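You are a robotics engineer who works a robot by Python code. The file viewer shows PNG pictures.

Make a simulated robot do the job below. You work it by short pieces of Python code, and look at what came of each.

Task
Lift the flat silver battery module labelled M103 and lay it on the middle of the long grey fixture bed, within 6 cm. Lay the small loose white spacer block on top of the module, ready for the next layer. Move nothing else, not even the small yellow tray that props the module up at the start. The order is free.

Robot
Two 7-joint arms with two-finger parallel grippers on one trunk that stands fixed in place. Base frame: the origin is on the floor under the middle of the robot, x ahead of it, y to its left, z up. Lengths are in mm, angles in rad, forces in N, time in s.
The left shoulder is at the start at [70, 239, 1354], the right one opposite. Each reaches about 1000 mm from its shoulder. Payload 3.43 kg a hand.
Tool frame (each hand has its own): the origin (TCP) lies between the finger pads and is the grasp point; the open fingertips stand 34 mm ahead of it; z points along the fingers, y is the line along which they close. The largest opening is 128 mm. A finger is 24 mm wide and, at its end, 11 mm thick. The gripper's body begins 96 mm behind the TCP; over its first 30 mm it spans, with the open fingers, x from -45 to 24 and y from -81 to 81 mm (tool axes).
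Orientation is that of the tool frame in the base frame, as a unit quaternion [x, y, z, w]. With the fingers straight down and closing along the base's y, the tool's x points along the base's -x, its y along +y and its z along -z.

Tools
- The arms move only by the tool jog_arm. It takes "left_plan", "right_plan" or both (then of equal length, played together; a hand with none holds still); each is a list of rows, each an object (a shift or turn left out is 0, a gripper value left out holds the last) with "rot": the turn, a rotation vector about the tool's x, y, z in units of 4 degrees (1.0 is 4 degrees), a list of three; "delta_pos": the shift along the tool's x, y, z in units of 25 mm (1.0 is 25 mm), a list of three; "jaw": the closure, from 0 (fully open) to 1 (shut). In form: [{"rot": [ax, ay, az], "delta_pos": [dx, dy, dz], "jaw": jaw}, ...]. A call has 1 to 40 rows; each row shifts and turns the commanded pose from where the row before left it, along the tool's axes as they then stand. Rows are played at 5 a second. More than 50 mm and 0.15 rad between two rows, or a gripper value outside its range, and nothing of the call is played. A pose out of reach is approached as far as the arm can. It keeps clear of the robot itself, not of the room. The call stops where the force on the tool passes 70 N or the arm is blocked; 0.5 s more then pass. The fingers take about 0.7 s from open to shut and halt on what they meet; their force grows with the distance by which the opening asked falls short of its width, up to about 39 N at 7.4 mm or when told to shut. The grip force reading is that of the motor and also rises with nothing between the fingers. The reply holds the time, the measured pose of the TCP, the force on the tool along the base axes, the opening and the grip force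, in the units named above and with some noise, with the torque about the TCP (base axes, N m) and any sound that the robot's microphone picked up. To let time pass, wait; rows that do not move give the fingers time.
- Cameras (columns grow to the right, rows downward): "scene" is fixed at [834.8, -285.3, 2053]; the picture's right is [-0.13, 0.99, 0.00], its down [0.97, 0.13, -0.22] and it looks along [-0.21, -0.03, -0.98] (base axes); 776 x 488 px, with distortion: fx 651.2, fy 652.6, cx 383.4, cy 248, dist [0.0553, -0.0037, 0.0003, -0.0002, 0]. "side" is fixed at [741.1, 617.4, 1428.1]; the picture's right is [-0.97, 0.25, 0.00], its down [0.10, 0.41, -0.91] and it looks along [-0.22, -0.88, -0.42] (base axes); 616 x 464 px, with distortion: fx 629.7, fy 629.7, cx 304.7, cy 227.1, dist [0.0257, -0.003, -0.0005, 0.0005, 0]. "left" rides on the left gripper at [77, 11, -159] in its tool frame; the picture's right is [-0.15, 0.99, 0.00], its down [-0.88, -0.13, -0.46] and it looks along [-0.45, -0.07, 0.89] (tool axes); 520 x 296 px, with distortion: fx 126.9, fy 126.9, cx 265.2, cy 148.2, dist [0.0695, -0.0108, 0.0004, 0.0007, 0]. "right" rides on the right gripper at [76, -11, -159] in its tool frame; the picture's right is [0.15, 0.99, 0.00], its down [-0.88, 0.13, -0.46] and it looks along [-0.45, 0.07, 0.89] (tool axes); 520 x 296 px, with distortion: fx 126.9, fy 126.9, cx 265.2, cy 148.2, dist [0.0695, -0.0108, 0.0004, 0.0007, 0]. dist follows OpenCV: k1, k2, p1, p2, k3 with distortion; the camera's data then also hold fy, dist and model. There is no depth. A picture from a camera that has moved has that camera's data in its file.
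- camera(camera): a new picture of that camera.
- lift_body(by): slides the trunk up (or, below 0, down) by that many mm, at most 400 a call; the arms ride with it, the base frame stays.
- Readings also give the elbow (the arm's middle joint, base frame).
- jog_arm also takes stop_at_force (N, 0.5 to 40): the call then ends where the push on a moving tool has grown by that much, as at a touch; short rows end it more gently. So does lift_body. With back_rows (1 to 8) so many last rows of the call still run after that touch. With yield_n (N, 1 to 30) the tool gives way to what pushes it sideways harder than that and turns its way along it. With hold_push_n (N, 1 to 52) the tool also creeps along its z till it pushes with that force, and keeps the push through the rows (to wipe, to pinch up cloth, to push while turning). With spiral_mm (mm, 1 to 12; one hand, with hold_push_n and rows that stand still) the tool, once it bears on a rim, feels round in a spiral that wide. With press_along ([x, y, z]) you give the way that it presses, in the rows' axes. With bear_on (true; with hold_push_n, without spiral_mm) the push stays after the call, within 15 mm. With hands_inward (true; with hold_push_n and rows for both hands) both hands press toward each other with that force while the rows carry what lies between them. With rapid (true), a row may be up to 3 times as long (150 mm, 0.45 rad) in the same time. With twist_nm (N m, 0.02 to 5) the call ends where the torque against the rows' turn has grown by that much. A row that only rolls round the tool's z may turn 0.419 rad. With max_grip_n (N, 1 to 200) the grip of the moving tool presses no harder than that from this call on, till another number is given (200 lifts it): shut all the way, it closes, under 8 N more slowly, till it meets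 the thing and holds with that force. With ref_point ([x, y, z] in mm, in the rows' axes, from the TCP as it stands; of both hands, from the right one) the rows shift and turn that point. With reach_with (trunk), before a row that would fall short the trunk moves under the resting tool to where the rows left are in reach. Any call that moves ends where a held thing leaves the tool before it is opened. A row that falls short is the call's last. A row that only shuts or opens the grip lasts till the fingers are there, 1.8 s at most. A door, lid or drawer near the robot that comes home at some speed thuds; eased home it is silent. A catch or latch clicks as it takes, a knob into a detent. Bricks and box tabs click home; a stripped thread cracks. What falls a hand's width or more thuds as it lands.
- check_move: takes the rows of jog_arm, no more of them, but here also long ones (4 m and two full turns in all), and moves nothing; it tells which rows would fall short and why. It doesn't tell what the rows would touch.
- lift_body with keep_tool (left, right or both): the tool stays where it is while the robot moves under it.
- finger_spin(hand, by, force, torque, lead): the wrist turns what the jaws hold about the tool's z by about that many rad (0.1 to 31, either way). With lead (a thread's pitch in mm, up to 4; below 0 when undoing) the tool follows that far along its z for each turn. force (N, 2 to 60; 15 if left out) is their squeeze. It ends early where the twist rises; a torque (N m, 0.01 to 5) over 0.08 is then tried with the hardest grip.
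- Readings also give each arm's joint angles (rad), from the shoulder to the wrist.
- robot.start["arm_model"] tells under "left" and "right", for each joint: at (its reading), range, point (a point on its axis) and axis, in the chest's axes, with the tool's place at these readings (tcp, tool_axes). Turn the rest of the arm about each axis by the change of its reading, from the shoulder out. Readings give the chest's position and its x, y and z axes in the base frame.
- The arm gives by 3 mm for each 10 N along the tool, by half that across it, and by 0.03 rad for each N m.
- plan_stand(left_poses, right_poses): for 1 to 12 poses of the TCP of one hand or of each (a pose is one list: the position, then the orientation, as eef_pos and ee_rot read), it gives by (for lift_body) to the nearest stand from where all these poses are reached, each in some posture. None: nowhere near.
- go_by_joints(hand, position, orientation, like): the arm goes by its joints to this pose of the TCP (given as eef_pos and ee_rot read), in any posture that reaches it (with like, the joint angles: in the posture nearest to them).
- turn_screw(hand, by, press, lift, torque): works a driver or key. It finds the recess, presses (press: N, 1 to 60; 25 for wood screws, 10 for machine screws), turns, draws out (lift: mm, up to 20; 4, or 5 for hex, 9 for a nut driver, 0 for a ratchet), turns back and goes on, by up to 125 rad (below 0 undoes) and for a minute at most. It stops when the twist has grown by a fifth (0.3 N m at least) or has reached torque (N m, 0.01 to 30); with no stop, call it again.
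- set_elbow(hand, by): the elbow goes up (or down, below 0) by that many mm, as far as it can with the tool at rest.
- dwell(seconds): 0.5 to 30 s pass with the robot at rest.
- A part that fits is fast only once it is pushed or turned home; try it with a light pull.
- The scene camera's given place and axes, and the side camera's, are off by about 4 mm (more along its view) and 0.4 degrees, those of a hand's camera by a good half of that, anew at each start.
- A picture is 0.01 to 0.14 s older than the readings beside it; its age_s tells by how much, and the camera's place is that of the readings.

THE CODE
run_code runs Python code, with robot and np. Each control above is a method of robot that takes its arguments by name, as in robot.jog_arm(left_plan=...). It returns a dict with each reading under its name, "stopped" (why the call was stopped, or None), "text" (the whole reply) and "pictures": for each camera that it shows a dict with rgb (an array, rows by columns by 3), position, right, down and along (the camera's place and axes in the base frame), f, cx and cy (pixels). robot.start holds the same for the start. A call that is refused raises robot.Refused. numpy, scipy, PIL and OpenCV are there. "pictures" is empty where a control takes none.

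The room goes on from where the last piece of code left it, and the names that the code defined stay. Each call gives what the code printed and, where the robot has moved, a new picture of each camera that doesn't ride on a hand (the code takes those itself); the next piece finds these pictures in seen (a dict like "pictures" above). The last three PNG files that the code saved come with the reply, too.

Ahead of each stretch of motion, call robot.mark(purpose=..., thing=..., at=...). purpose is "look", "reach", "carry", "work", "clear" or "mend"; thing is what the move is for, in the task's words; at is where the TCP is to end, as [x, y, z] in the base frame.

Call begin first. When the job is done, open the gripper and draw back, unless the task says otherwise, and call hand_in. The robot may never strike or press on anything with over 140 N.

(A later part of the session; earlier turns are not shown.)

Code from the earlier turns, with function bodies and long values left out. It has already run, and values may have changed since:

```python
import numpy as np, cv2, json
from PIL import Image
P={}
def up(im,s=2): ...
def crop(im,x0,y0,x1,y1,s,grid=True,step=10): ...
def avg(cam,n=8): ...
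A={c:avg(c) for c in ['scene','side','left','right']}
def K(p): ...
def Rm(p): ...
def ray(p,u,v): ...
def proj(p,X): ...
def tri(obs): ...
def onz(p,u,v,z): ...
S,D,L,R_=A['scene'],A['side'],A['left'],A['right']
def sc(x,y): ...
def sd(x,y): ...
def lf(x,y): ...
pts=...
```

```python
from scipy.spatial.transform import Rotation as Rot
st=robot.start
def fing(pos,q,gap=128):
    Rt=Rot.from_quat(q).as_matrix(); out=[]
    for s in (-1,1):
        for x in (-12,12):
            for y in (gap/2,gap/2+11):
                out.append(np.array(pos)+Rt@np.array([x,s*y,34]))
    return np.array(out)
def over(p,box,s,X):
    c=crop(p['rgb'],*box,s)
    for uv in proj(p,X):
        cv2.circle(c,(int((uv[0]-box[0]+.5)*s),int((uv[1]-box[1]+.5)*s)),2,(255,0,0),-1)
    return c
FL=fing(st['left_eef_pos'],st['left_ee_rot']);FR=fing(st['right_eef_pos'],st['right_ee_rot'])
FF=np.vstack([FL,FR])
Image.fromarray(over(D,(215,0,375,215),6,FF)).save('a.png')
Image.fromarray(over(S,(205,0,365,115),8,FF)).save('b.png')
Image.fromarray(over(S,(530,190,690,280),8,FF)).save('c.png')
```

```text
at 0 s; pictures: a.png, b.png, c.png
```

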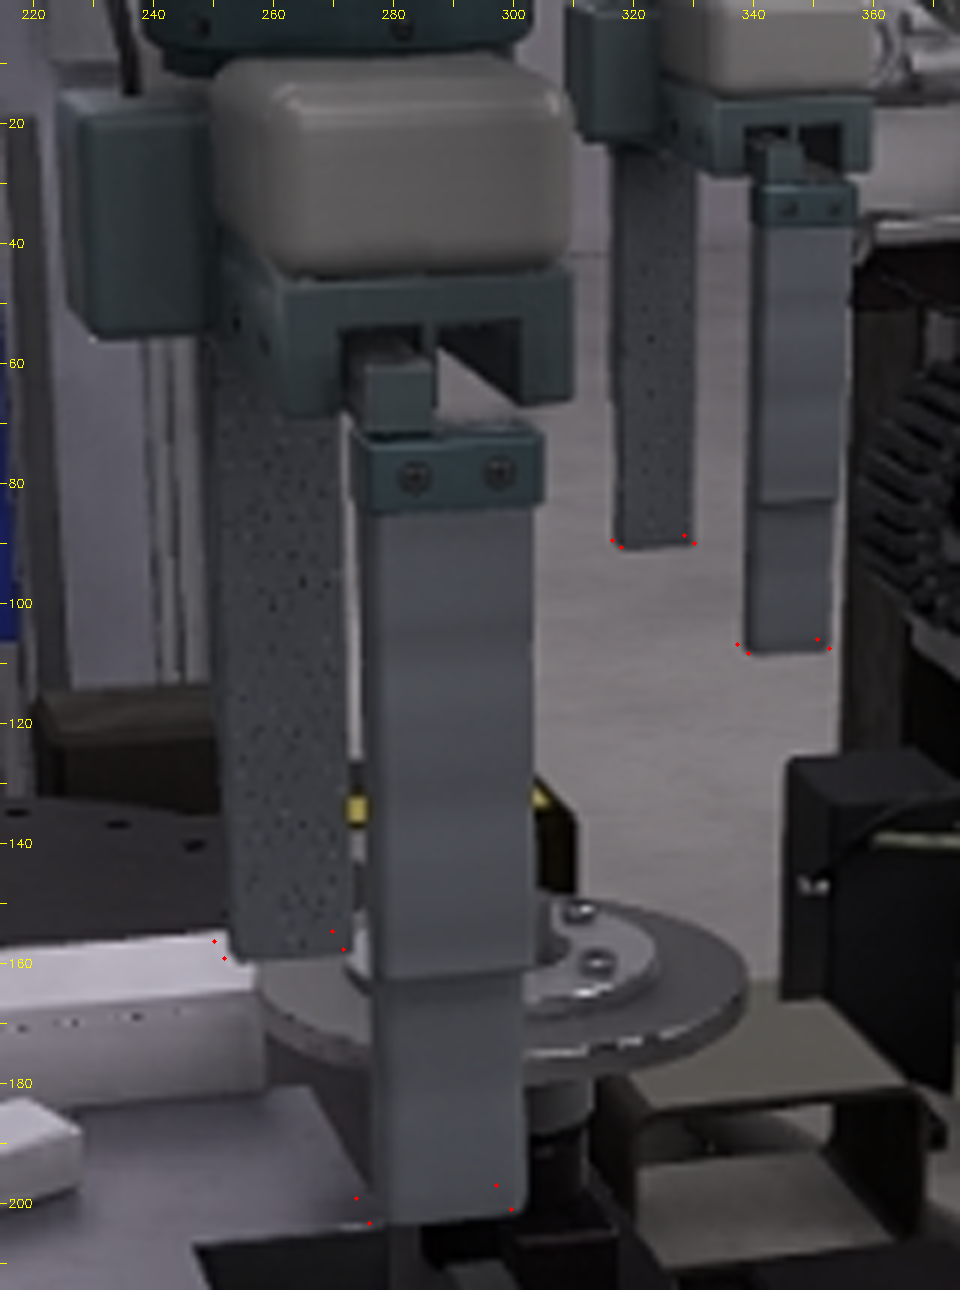

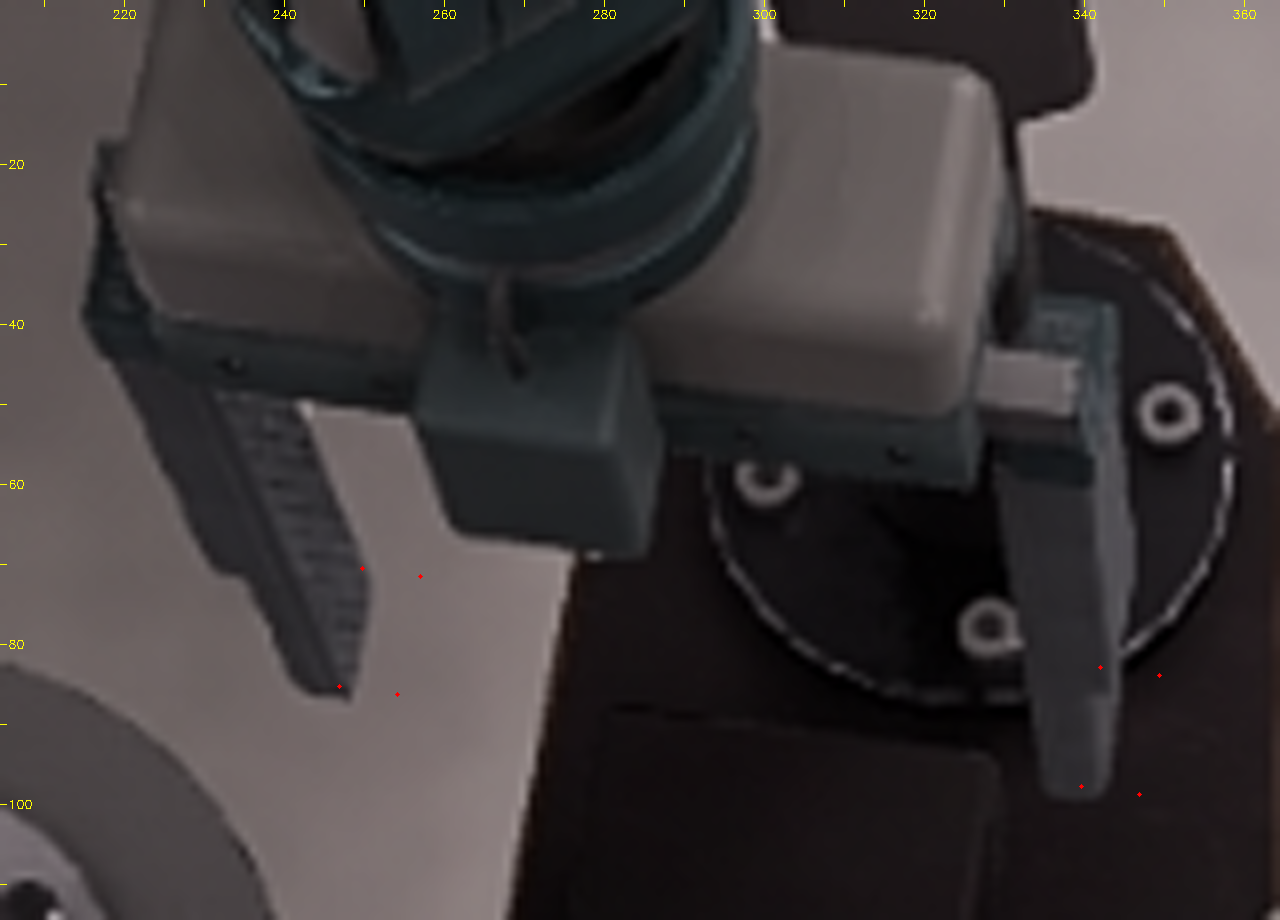

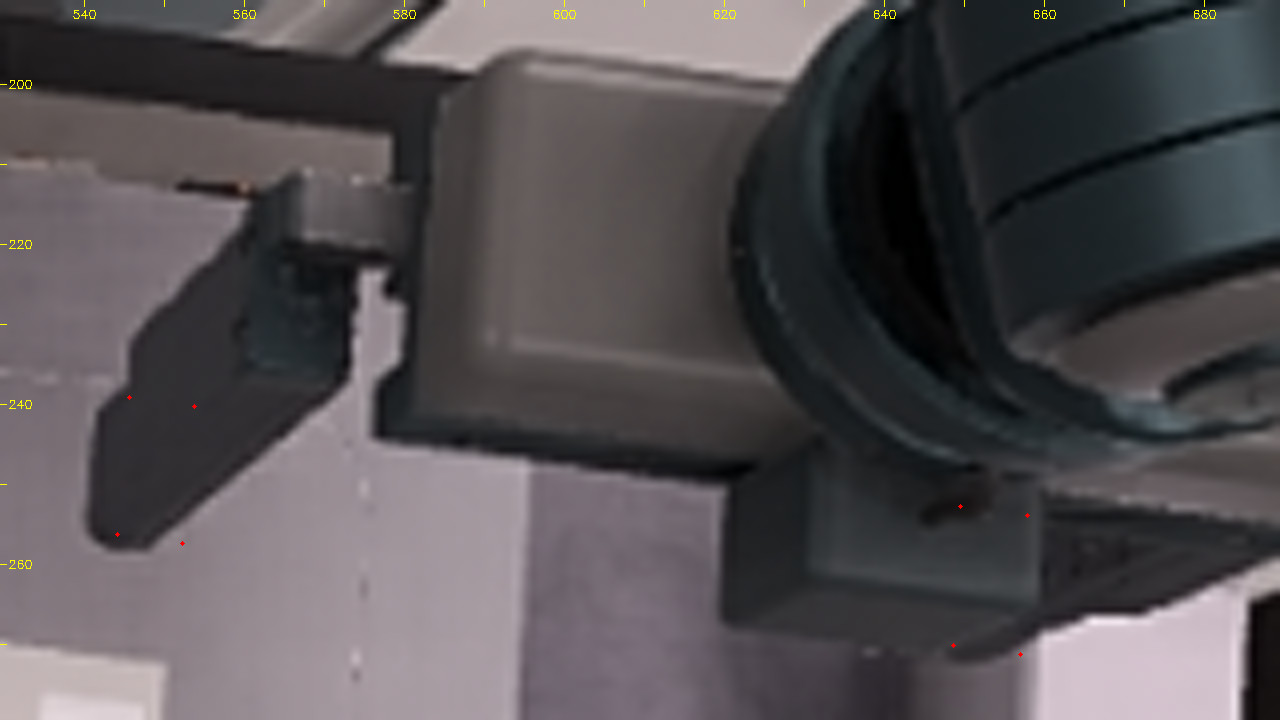

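```python
from scipy.optimize import least_squares
def cv(box,s,x,y): return np.array([box[0]+x/s-.5,box[1]+y/s-.5])
fix=[]
def addfix(cam,box,s,pred,obs):
    uv=proj(A[cam],FF); i=np.argmin(np.linalg.norm(uv-cv(box,s,*pred),axis=1)); fix.append((cam,FF[i],cv(box,s,*obs)))
for pr,ob in [((397,694),(349,700)),((420,576),(372,582)),((1139,794),(1104,802)),((1081,786),(1040,795))]: addfix('scene',(205,0),8,pr,ob)
for pr,ob in [((117,534),(84,545)),((182,543),(146,553)),((129,397),(96,408))]: addfix('scene',(530,190),8,pr,ob)
for pr,ob in [((369,1223),(382,1226)),((511,1209),(524,1213)),((224,958),(233,962)),((343,949),(353,953)),((748,653),(752,656)),((829,648),(833,651)),((621,547),(622,550)),((695,543),(697,546))]: addfix('side',(215,0),6,pr,ob)
name={id(S):'scene',id(D):'side',id(L):'left',id(R_):'right'}
def sc2(x,y): return (S,40+x/4-.5,140+y/4-.5)
def sd2(x,y): return (D,60+x/5-.5,130+y/5-.5)
def rt(x,y): return (R_,280+x/8-.5,100+y/8-.5)
pts['h_near_right'].append(rt(590,443)) if len(pts['h_near_right'])==3 else None
pts['h_near_left'].append(rt(1002,497)) if len(pts['h_near_left'])==2 else None
pts.update({'bh1':[sc2(1066,442),sd2(895,567)],'bh2':[sc2(1014,750),sd2(518,608)],'bh3':[sc2(451,675),sd2(489,357)],
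 'bed far right':[sc2(240,911),sd2(229,326)],'bed near right':[sc2(426,111),sd2(1031,256)],
 'n1':[sc2(614,789),sd2(400,441)],'n2':[sc2(861,822),sd2(406,549)],'n3':[sc2(1146,861),sd2(413,706)],'n4':[sc2(712,301),sd2(936,387)],'n5':[sc2(949,332),sd2(977,488)],'n6':[sc2(1226,370),sd2(1042,631)],'n7':[sc2(1247,220),sd2(1233,605)],'n8':[sc2(1122,1030),sd2(199,728)]})
cams=['scene','side','left','right']; sig={'scene':(4,.007),'side':(4,.007),'left':(2.3,.004),'right':(2.3,.004)}
def adj(p,x):
    q=dict(p); Rr=Rot.from_rotvec(x[3:]).as_matrix(); q['position']=p['position']+x[:3]
    for k in ('right','down','along'): q[k]=Rr@p[k]
    return q
keys=list(pts); X0=np.array([tri(pts[k])[0] for k in keys])
def res(v):
    C={c:adj(A[c],v[6*i:6*i+6]) for i,c in enumerate(cams)}; r=[]
    for i,c in enumerate(cams): r+=list(v[6*i:6*i+3]/sig[c][0])+list(v[6*i+3:6*i+6]/sig[c][1])
    for j,k in enumerate(keys):
        for p,u,w in pts[k]: r+=list((proj(C[name[id(p)]],v[24+3*j:27+3*j])[0]-[u,w])/0.4)
    for c,X,uv in fix: r+=list((proj(C[c],X)[0]-uv)/0.8)
    return np.array(r)
sol=least_squares(res,np.r_[np.zeros(24),X0.ravel()],x_scale=np.r_[[1,1,1,.001,.001,.001]*4,np.ones(X0.size)])
v=sol.x; print(np.sqrt(np.mean(sol.fun**2))); print(v[:24].reshape(4,6).round(4))
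corr={c:v[6*i:6*i+6] for i,c in enumerate(cams)}
C={c:adj(A[c],corr[c]) for c in cams}
for j,k in enumerate(keys): print(k,v[24+3*j:27+3*j].round(1))
def T(*obs): return tri([(C[name[id(p)]],u,w) for p,u,w in obs])
def Z(o,z): return onz(C[name[id(o[0])]],o[1],o[2],z)
def ortho(p,z,x0=420,x1=920,y0=-900,y1=260,s=1.4):
    xs=np.arange(x0,x1,1/s);ys=np.arange(y0,y1,1/s);Y,X=np.meshgrid(ys,xs)
    uv=proj(p,np.c_[X.ravel(),Y.ravel(),np.full(X.size,z)]).reshape(*X.shape,2).astype(np.float32)
    im=cv2.remap(p['rgb'],uv[...,0],uv[...,1],cv2.INTER_CUBIC)
    for x in range(int(np.ceil(x0/50))*50,x1,50):
        cv2.line(im,(0,int((x-x0)*s)),(10,int((x-x0)*s)),(255,255,0)); cv2.putText(im,str(x),(12,int((x-x0)*s)+4),0,.4,(255,255,0))
    for y in range(int(np.ceil(y0/50))*50,y1,50):
        cv2.line(im,(int((y-y0)*s),0),(int((y-y0)*s),10),(255,255,0)); cv2.putText(im,str(y),(int((y-y0)*s)-14,22),0,.4,(255,255,0))
    return im
Image.fromarray(np.vstack([ortho(C['scene'],894),ortho(C['side'],894)])).save('a.png')
```

```text
0.3335584524347112
[[-5.2000e-01  2.9876e+00 -4.5334e+00  3.8000e-03  3.7000e-03 -8.0000e-04]
 [ 2.8313e+00 -8.6400e-02  5.2980e-01 -8.0000e-04 -1.8000e-03 -2.2000e-03]
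 [ 2.8869e+00 -1.5780e-01 -9.3500e-02 -1.0000e-04 -3.9000e-03 -2.0000e-03]
 [-1.0879e+00  1.3475e+00  7.0310e-01  2.2000e-03  9.0000e-04  2.2000e-03]]
h_near_right [ 511.5 -148.5  963.4]
h_far_right [ 763.1 -148.8  963.8]
h_far_left [763.4  26.9 963.9]
h_near_left [511.4  27.2 963.5]
bedhole near [600.1  79.7 899.5]
bedhole far [740.   79.5 900.1]
lab1 [595.1 -95.1 964.1]
lab2 [595.6 -25.8 964.6]
lab3 [715.3 -25.6 964.4]
lab4 [715.1 -95.5 964.7]
bh1 [ 599.  -450.1  898.4]
bh2 [ 738.9 -450.5  899. ]
bh3 [ 738.5 -700.2  898.7]
bed far right [ 849.4 -766.6  898.7]
bed near right [ 483.8 -766.7  897.1]
n1 [ 778.1 -620.4  897.4]
n2 [ 778.1 -511.2  899.3]
n3 [ 778.4 -385.8  897.8]
n4 [ 555.  -620.2  897.4]
n5 [ 556.1 -510.8  899.2]
n6 [ 556.1 -383.4  899. ]
n7 [ 484.4 -384.1  899.8]
n8 [ 849.7 -384.9  899.7]
at 0 s; pictures: a.png
```

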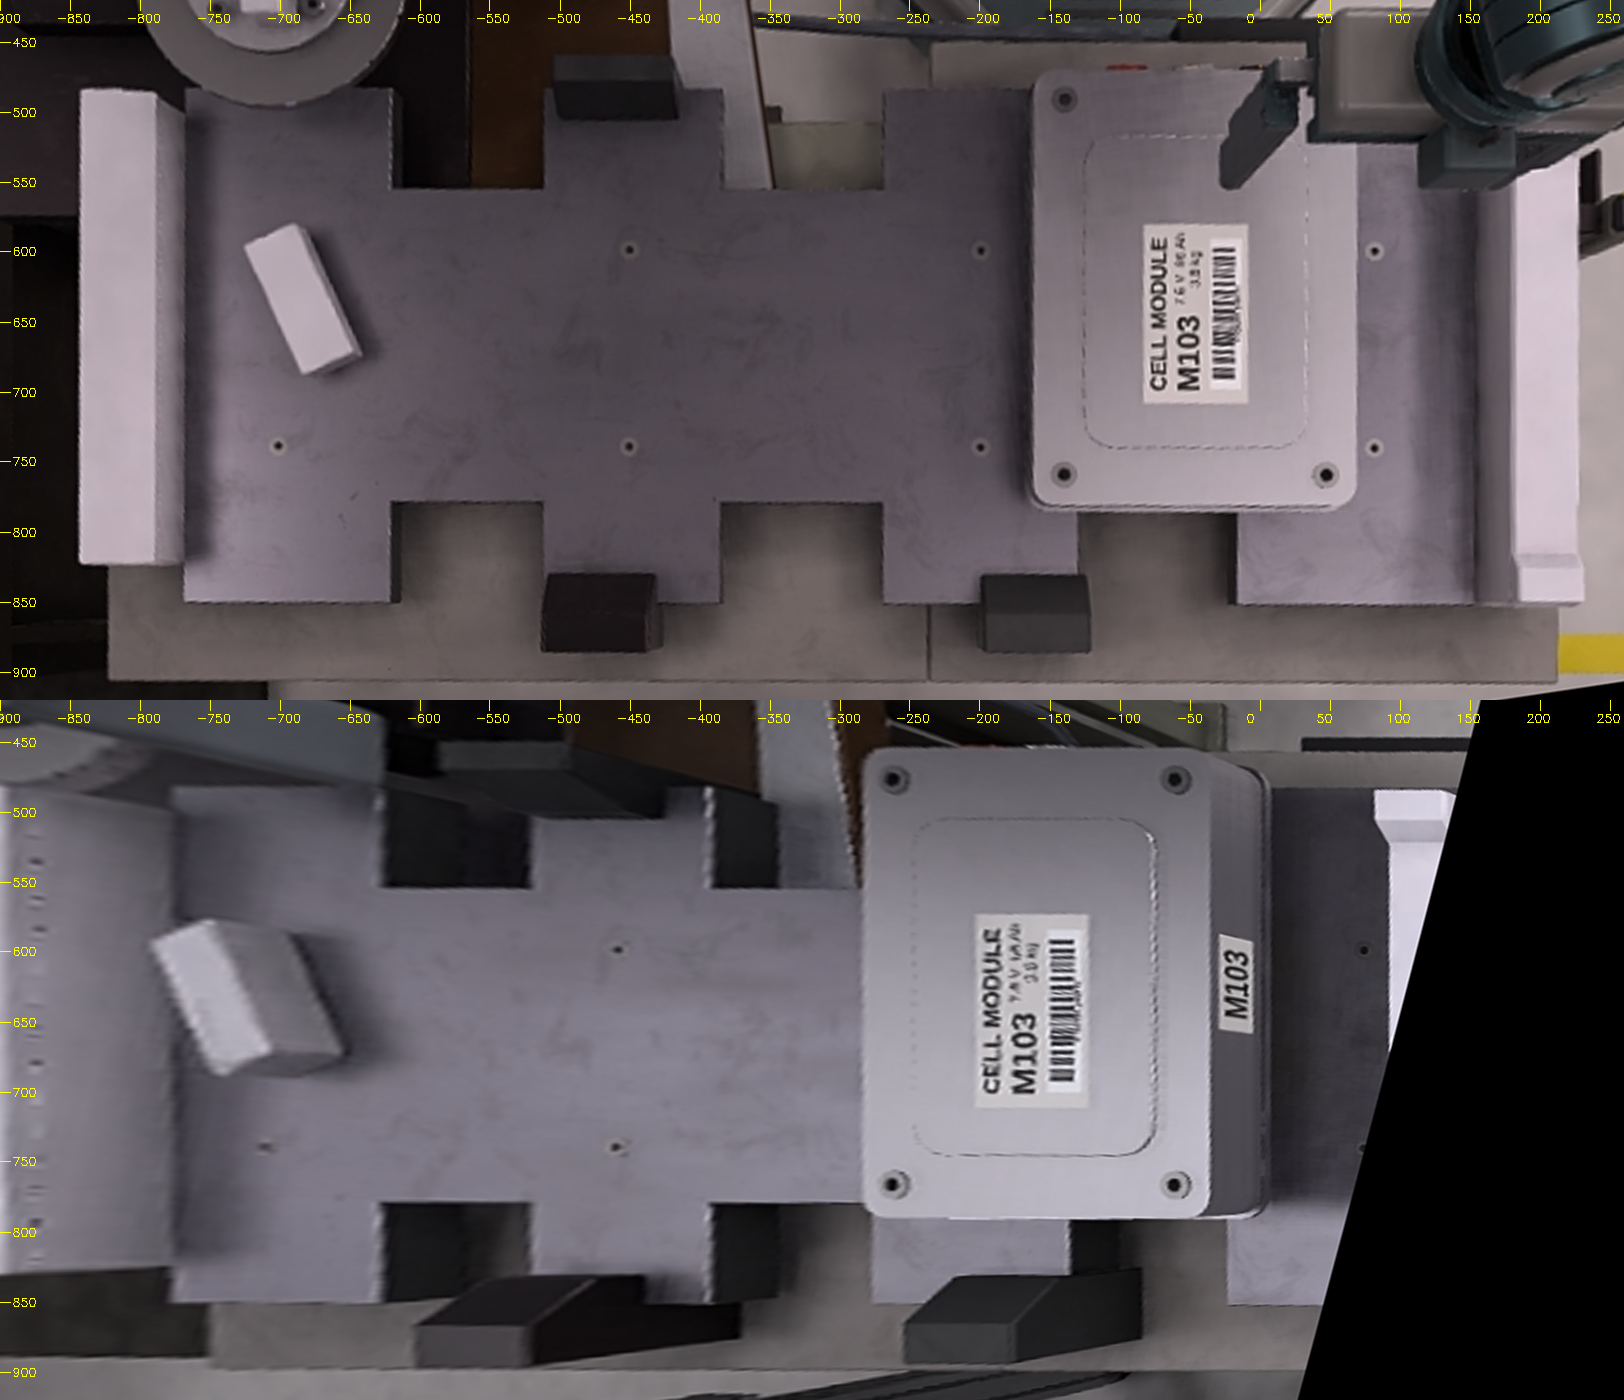

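```python
def ony(o,y):
    c,d=ray(C[name[id(o[0])]],o[1],o[2]); return (c+d*(y-c[1])/d[1]).round(1)
zt=963.3
print('top edges scene', [Z(sc(*p),zt) for p in [(190,260),(130,880),(828,360),(793,960),(300,130),(300,992),(650,1045)]])
print('top edges side', [Z(sd(*p),zt) for p in [(600,674),(1200,568),(400,190),(1000,112),(193,450),(1300,275)]])
for y in (50,):
  print('side face', [ony(sd(*p),y) for p in [(600,674),(600,765),(1200,568),(1200,652),(738,657),(742,720)]])
print('flange', [ony(sd(*p),52.5) for p in [(600,773),(600,781),(1200,660),(1200,672)]])
print('white left block', T(sd(1523,836),lf(1210,271)), T(sd(1447,852),lf(1086,289)), T(sd(1389,896),lf(1071,386)))
print('white left block far', T(sc(1267,1345),lf(1095,1010)),T(sc(1126,1330),lf(1043,1012)))
print('spacer', T(sc2(466,356),sd2(795,264)),T(sc2(556,333),sd2(843,292)),T(sc2(604,538),sd2(648,343)),T(sc2(514,568),sd2(600,320)),T(sc2(616,550),sd2(651,393)))
print('far block', T(sc2(985,1097),sd2(84,583)), T(sc2(1022,967),sd2(262,622)))
print('near block',T(sc2(1178,160),sd2(1241,486)),T(sc2(998,137),sd2(1191,400)))
print('sensor', T((S,371.5,120),sd2(1622,578)))
Image.fromarray(crop(S['rgb'],145,210,205,295,14)).save('a.png')
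Image.fromarray(crop(D['rgb'],170,170,240,220,16)).save('b.png')
Image.fromarray(np.vstack([crop(D['rgb'],130,385,210,435,14),crop(D['rgb'],320,350,400,400,14)])).save('c.png')
```

```text
top edges scene [array([ 542.9, -171.1,  963.3]), array([ 754.3, -168.8,  963.3]), array([548.8,  46.9, 963.3]), array([750.2,  47.5, 963.3]), array([ 491.7, -138.3,  963.3]), array([ 782.5, -110.1,  963.3]), array([783.6,   3.6, 963.3])]
top edges side [array([697.1,  52.1, 963.3]), array([556.6,  50.3, 963.3]), array([ 724.9, -168.2,  963.3]), array([ 550.2, -167.9,  963.3]), array([783.4, -56.8, 963.3]), array([493.2, -62.3, 963.3])]
side face [array([697. ,  50. , 961.5]), array([698.4,  50. , 935.9]), array([556.5,  50. , 963.1]), array([556. ,  50. , 938.4]), array([665.8,  50. , 959.8]), array([665.6,  50. , 941.7])]
flange [array([698.8,  52.5, 935.8]), array([698.9,  52.5, 933.6]), array([556.8,  52.5, 938.2]), array([556.7,  52.5, 934.6])]
white left block (array([527.6, 183.3, 994.9]), [5.4, 5.4]) (array([526.6, 153.5, 964.2]), [8.5, 8.5]) (array([549.1, 155.6, 958.5]), [0.2, 0.2])
white left block far (array([848. , 187.4, 975.1]), [7.4, 7.4]) (array([849.9, 155.9, 966.4]), [0.1, 0.1])
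spacer (array([ 601.2, -714.5,  923.6]), [0.1, 0.1]) (array([ 585. , -678.2,  922.2]), [0.1, 0.1]) (array([ 673.2, -638.9,  922.8]), [0.1, 0.1]) (array([ 690.9, -675.3,  920.8]), [0.1, 0.1]) (array([ 674.1, -640. ,  899.3]), [0.3, 0.3])
far block (array([ 883.8, -433.2,  936.1]), [0.4, 0.4]) (array([ 828.7, -429.7,  915. ]), [1.3, 1.3])
near block (array([ 471.9, -416. ,  932.7]), [0.6, 0.6]) (array([ 471.7, -497.4,  933.5]), [0.1, 0.1])
sensor (array([ 336.7, -367.3,  900.9]), [1.2, 1.2])
at 0 s; pictures: a.png, b.png, c.png
```

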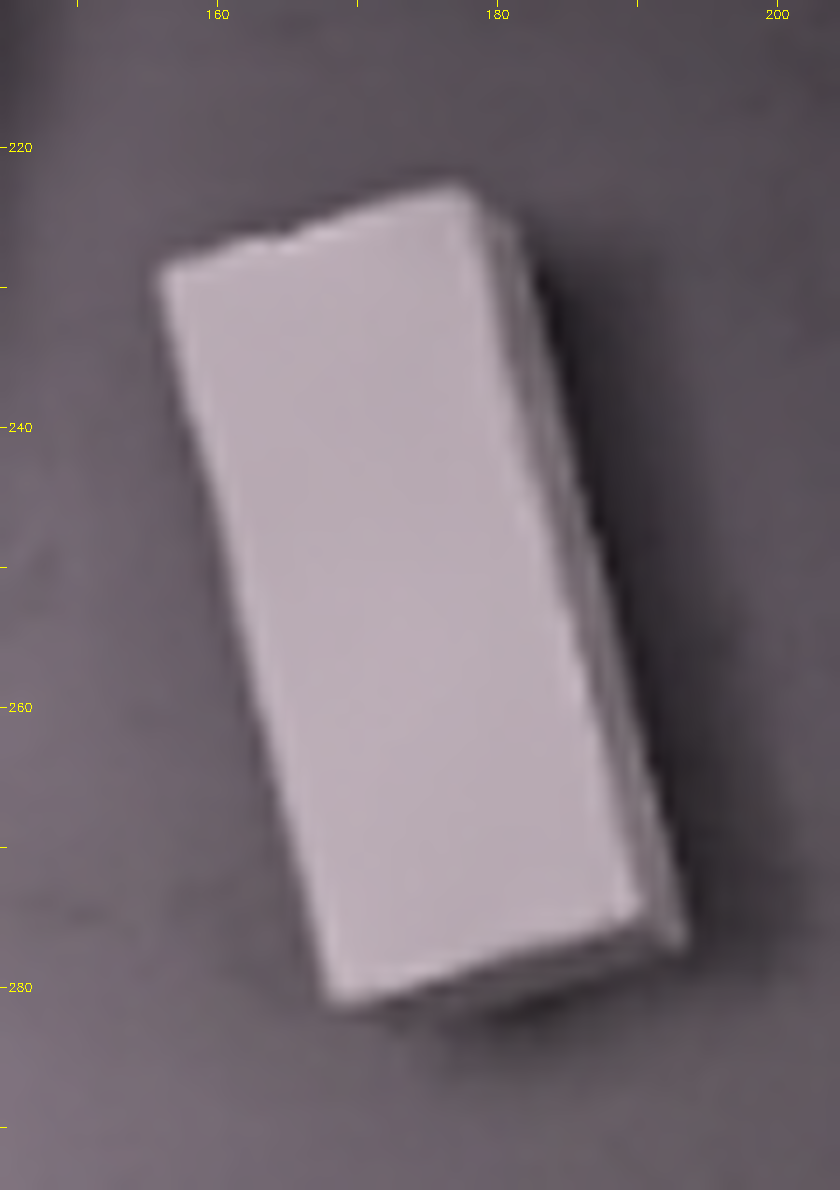

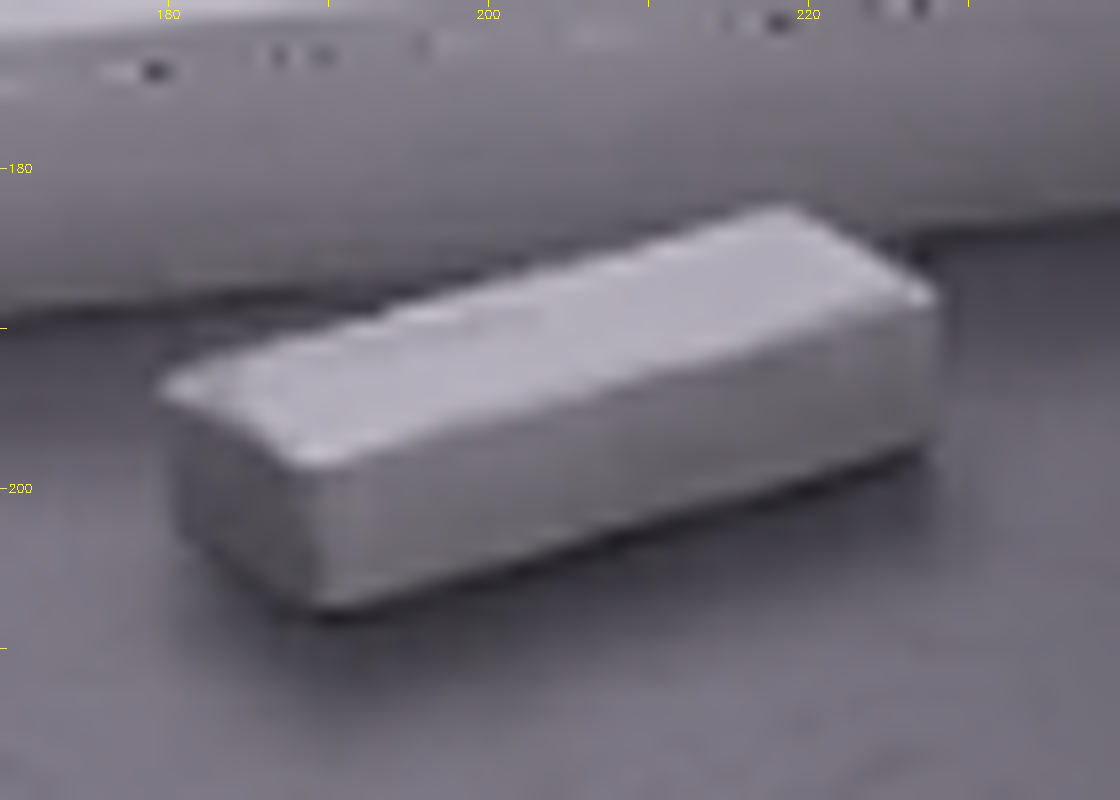

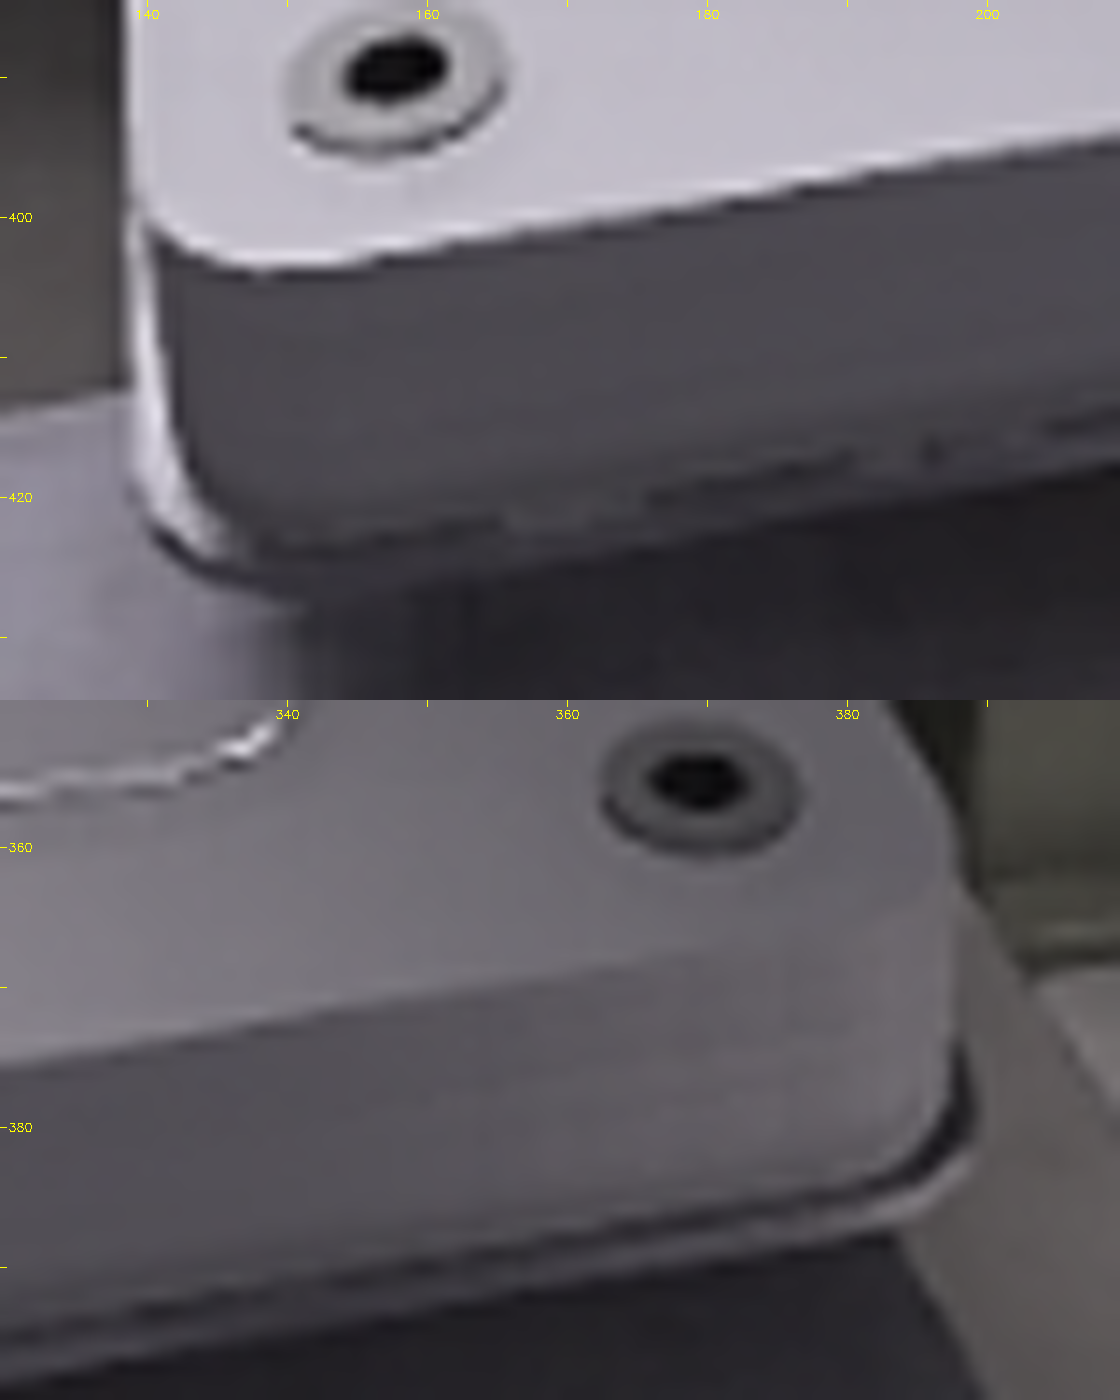

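```python
def br(im,g=0.55): return (255*(im/255.)**g).astype(np.uint8)
Image.fromarray(crop(br(D['rgb']),340,0,520,260,5)).save('a.png')
Image.fromarray(crop(br(R_['rgb']),130,0,400,130,6)).save('b.png')
Image.fromarray(crop(br(L['rgb']),0,0,200,130,7)).save('c.png')
print(T((S,326,58),(D,427,232)))
```

```text
(array([ 198.2, -477.8,  859.7]), [1.1, 1.1])
at 0 s; pictures: a.png, b.png, c.png
```

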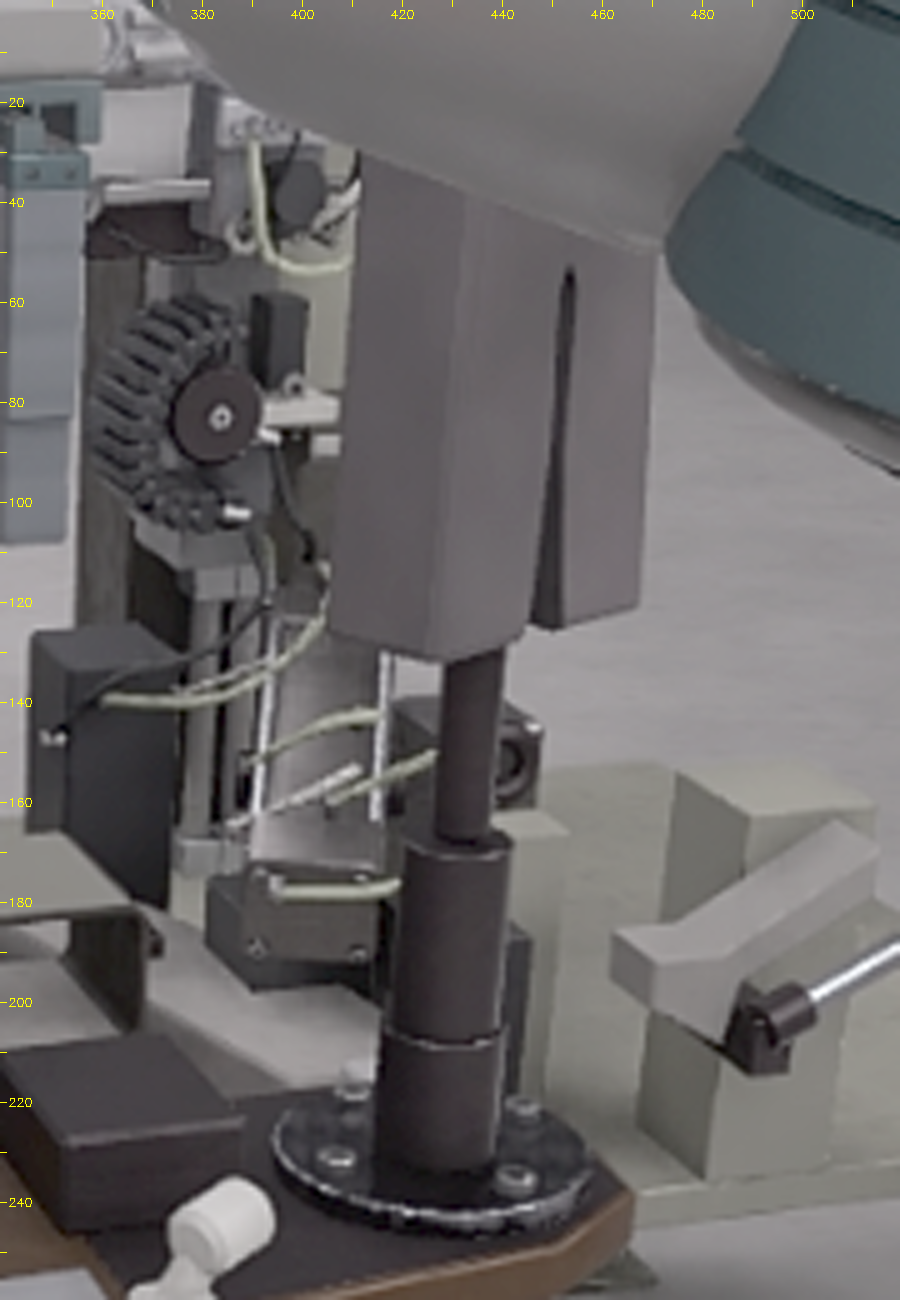

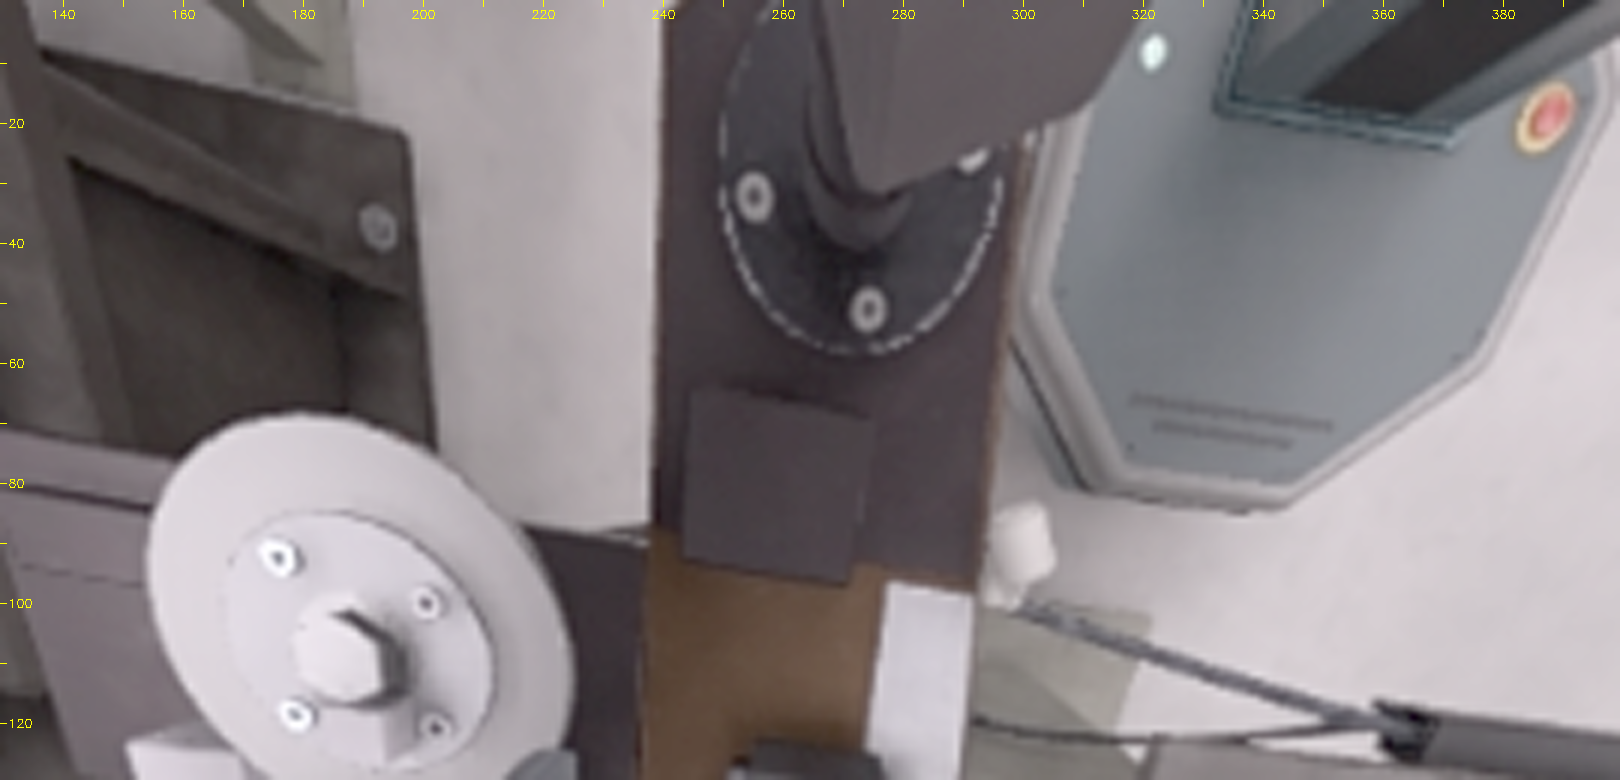

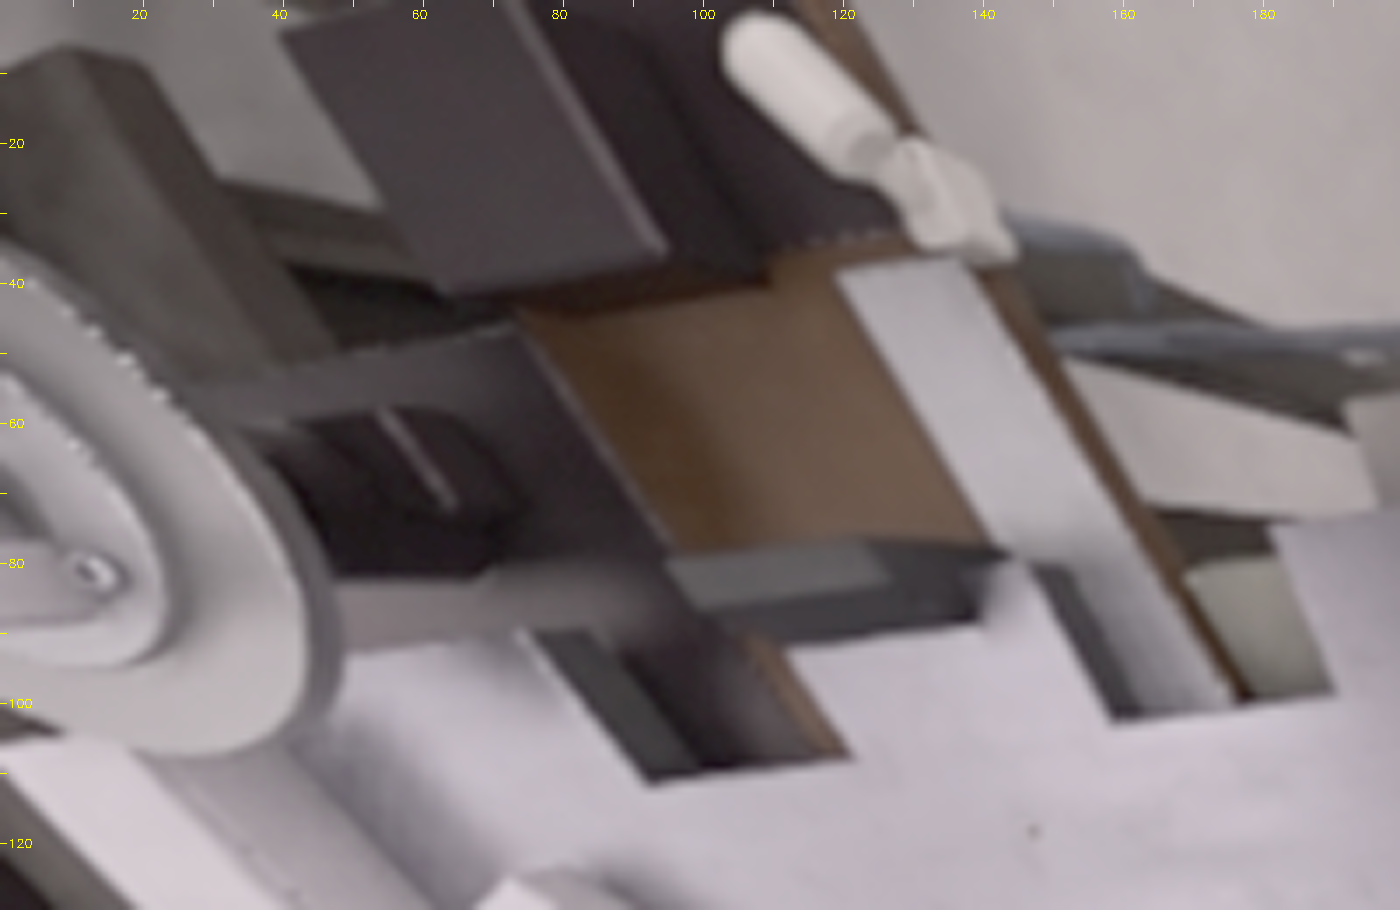

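```python
def sd3(x,y): return (D,340+x/5-.5,y/5-.5)
def rt3(x,y): return (R_,130+x/6-.5,y/6-.5)
print('corner front', T(sd3(328,632),rt3(870,194)))
print('corner left', T(sd3(435,660),rt3(1085,108)))
print('scene', T(sd3(435,660),(S,205+1090/8,100/8)))
for yy in (-440,-460,-480):
    print(yy,[ony(sd3(*p),yy) for p in [(328,632),(435,660),(640,607),(360,150),(470,195),(660,255)]])
for s in ('left','right'):
    print(s, st[s+'_elbow'])
```

```text
corner front (array([ 264.9, -476.6, 1093.7]), [1.4, 1.4])
corner left (array([ 243.1, -428.2, 1094.3]), [1.9, 1.9])
scene (array([ 242.3, -426.6, 1095.1]), [0.4, 0.4])
-440 [array([ 279.5, -440. , 1105.1]), array([ 235.4, -440. , 1091. ]), array([ 152.8, -440. , 1105.4]), array([ 280. , -440. , 1276.5]), array([ 237.1, -440. , 1259.7]), array([ 160.6, -440. , 1235.6])]
-460 [array([ 270.7, -460. , 1099. ]), array([ 225.8, -460. , 1084.7]), array([ 141.6, -460. , 1099.2]), array([ 271.2, -460. , 1273.6]), array([ 227.5, -460. , 1256.5]), array([ 149.6, -460. , 1231.9])]
-480 [array([ 261.9, -480. , 1092.9]), array([ 216.2, -480. , 1078.3]), array([ 130.4, -480. , 1093.1]), array([ 262.4, -480. , 1270.8]), array([ 217.9, -480. , 1253.3]), array([ 138.6, -480. , 1228.3])]
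left [495.5, 294.6, 1392.1]
right [141.4, -662.9, 1347.1]
at 0 s; pictures: none, as the robot has not moved
```

```python
from scipy.spatial.transform import Slerp
from scipy.interpolate import CubicSpline, PchipInterpolator
def Rq(q): return Rot.from_quat(q)
def rows_from(poses,jaws=None):
    rows=[]
    for i in range(1,len(poses)):
        (p0,r0),(p1,r1)=poses[i-1],poses[i]
        d=r0.inv().apply(p1-p0); w=(r0.inv()*r1).as_rotvec()
        assert np.linalg.norm(d)<=50 and np.linalg.norm(w)<=0.15,(i,d,w)
        row={'delta_pos':[float(a) for a in d/25],'rot':[float(a) for a in w/np.radians(4)]}
        if jaws is not None: row['jaw']=float(jaws[i-1])
        rows.append(row)
    return rows
def ease(n,ramp=0.25):
    t=(np.arange(n)+.5)/n; v=np.minimum(1,np.minimum(t,1-t)/ramp); v=np.sin(v*np.pi/2)
    return np.r_[0,np.cumsum(v)/v.sum()]
def path(ctrl,r0,r1,n,rot_span=(0,1),ramp=0.25):
    # Bezier curve through control points, eased along its length
    ctrl=np.array(ctrl,float); from math import comb
    t=np.linspace(0,1,400); m=len(ctrl)-1
    B=sum(comb(m,k)*(t**k*(1-t)**(m-k))[:,None]*ctrl[k] for k in range(m+1))
    s=np.r_[0,np.cumsum(np.linalg.norm(np.diff(B,axis=0),axis=1))]; s/=max(s[-1],1e-9)
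    e=ease(n,ramp); Pp=np.array([np.interp(e,s,B[:,j]) for j in range(3)]).T
    f=np.clip((e-rot_span[0])/(rot_span[1]-rot_span[0]),0,1)
    w=(r0.inv()*r1).as_rotvec()
    return [(Pp[i],r0*Rot.from_rotvec(w*f[i])) for i in range(n+1)]
def side_rot(hand,tilt):
    s=-1 if hand=='left' else 1   # inward direction along y
    a=np.radians(tilt); z=np.array([0,s*np.sin(a),-np.cos(a)]); x=np.array([0,s*np.cos(a),np.sin(a)])
    return Rot.from_matrix(np.c_[x,np.cross(z,x),z])
def tcp_for(corner,r): return np.array(corner,float)-r.apply([12,0,34])
def fk(hand,q,chest,axes):
    m=st['arm_model'][hand]; Rr=np.eye(3); t=np.zeros(3); P_=[]
    for j in range(7):
        p=np.array(m['point'][j]);a=np.array(m['axis'][j]);a=a/np.linalg.norm(a)
        P_.append(Rr@p+t)
        Rj=Rot.from_rotvec(a*(q[j]-m['at'][j])).as_matrix()
        t=t+Rr@(p-Rj@p); Rr=Rr@Rj
    P_.append(Rr@np.array(m['tcp'])+t)
    Ax=np.array(axes).T
    return np.array(P_)@Ax.T+np.array(chest), Ax@Rr@np.array(m['tool_axes']).T
def show(r):
    for k in ('stopped','t','left_eef_pos','left_ee_rot','left_contact_force','left_moment','left_finger_gap','left_elbow','left_joint angles','right_eef_pos','right_ee_rot','right_contact_force','right_moment','right_finger_gap','right_elbow','right_joint angles','chest position'): print(k,r.get(k))
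for h in ('left','right'):
    print(fk(h,st[h+'_joint angles'],st['chest position'],st['chest axes'])[0].round(0))
TILT=12
rL=side_rot('left',TILT); rR=side_rot('right',TILT)
gL=tcp_for([637.4,48,943],rL); gR=tcp_for([637.4,-169,943],rR)
print(gL,gR,rL.as_quat(),rR.as_quat())
pL0=np.array(st['left_eef_pos']); pR0=np.array(st['right_eef_pos'])
def one(p0,r0,p1,r1): return {'delta_pos':list(map(float,r0.inv().apply(p1-p0)/25)),'rot':list(map(float,(r0.inv()*r1).as_rotvec()/np.radians(4)))}
mv=np.array([30,-245.5,-31])
r=robot.check_move(left_plan=[one(pL0,Rq(st['left_ee_rot']),gL,rL),one(gL,rL,gL+mv,rL)])
print(r['text'])
r=robot.check_move(right_plan=[one(pR0,Rq(st['right_ee_rot']),gR,rR),one(gR,rR,gR+mv,rR)])
print(r['text']); print(r.keys())
```

```text
[[  70.  164. 1355.]
 [  70.  240. 1355.]
 [ 196.  266. 1364.]
 [ 495.  296. 1394.]
 [ 553.  202. 1416.]
 [ 609.  -16. 1460.]
 [ 609.  -16. 1405.]
 [ 609.  -16. 1224.]]
[[  70. -163. 1355.]
 [  70. -239. 1355.]
 [  82. -367. 1350.]
 [ 141. -663. 1347.]
 [ 239. -617. 1377.]
 [ 404. -468. 1432.]
 [ 404. -468. 1377.]
 [ 405. -468. 1196.]]
[637.4         66.8067687  973.76207814] [ 637.4        -187.8067687   973.76207814] [ 0.70323318 -0.70323318  0.07391279  0.07391279] [ 0.70323318  0.70323318  0.07391279 -0.07391279]
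every row is in reach
every row is in reach
dict_keys(['stopped', 'text', 'every row is in reach', 'pictures'])
at 0 s; pictures: scene, side
```

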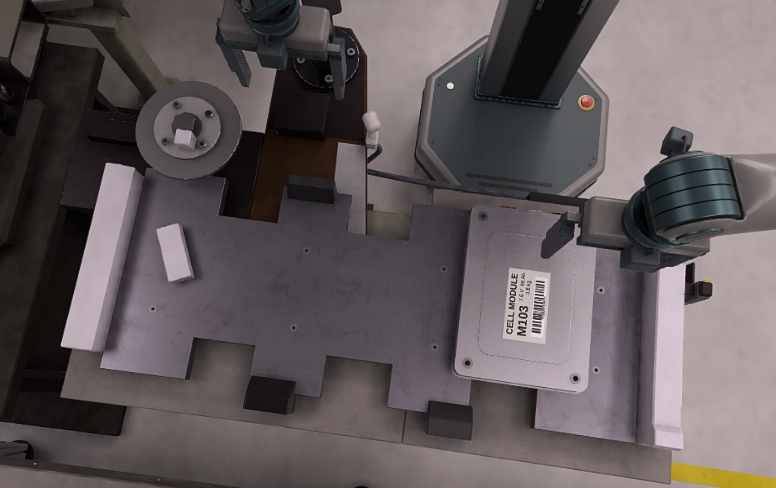

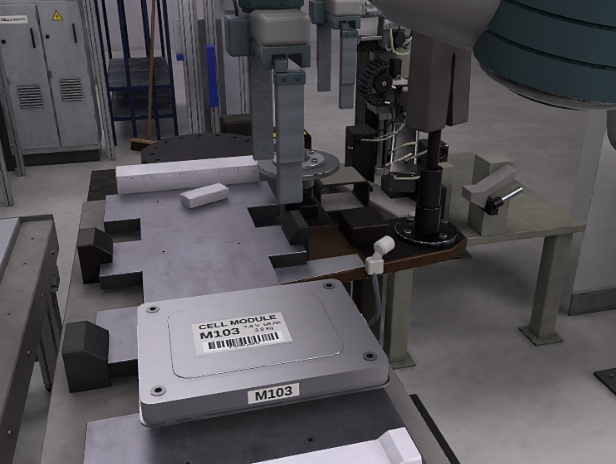

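```python
preL=gL+[0,16,0]
robot.mark(purpose='reach',thing='battery module M103',at=[float(a) for a in preL])
ps=path([pL0,preL+[0,10,190],preL+[0,8,80],preL],Rq(st['left_ee_rot']),rL,20,rot_span=(0,0.82))
r=robot.jog_arm(left_plan=rows_from(ps)); show(r)
cmd={'left':ps[-1],'right':(pR0,Rq(st['right_ee_rot']))}
def cam(c,n=4):
    p=avg(c,n)
    return adj(p,corr[c]) if c in('scene','side') else p
D1=cam('side')
Image.fromarray(crop(br(D1['rgb']),340,0,520,260,5)).save('a.png')
```

```text
stopped None
t 5.3
left_eef_pos [635.7, 85.5, 974.6]
left_ee_rot [0.704, -0.702, 0.075, 0.073]
left_contact_force [0.6, 0.0, -0.8]
left_moment [-0.01, 0.01, -0.03]
left_finger_gap 128.1
left_elbow [449.2, 415.9, 1244.1]
left_joint angles [1.3, 0.501, -1.538, 1.583, -1.714, 1.288, -0.499]
right_eef_pos [409.1, -470.6, 1191.3]
right_ee_rot [0.003, 1.0, 0.001, -0.001]
right_contact_force [-0.4, 0.5, -0.7]
right_moment [-0.01, 0.0, -0.01]
right_finger_gap 127.9
right_elbow [141.4, -662.9, 1347.1]
right_joint angles [1.241, 1.473, -0.969, 2.197, -1.435, 1.808, -2.409]
chest position [4.4, -2.8, 1350.3]
at 5 s; pictures: scene, side, a.png
```

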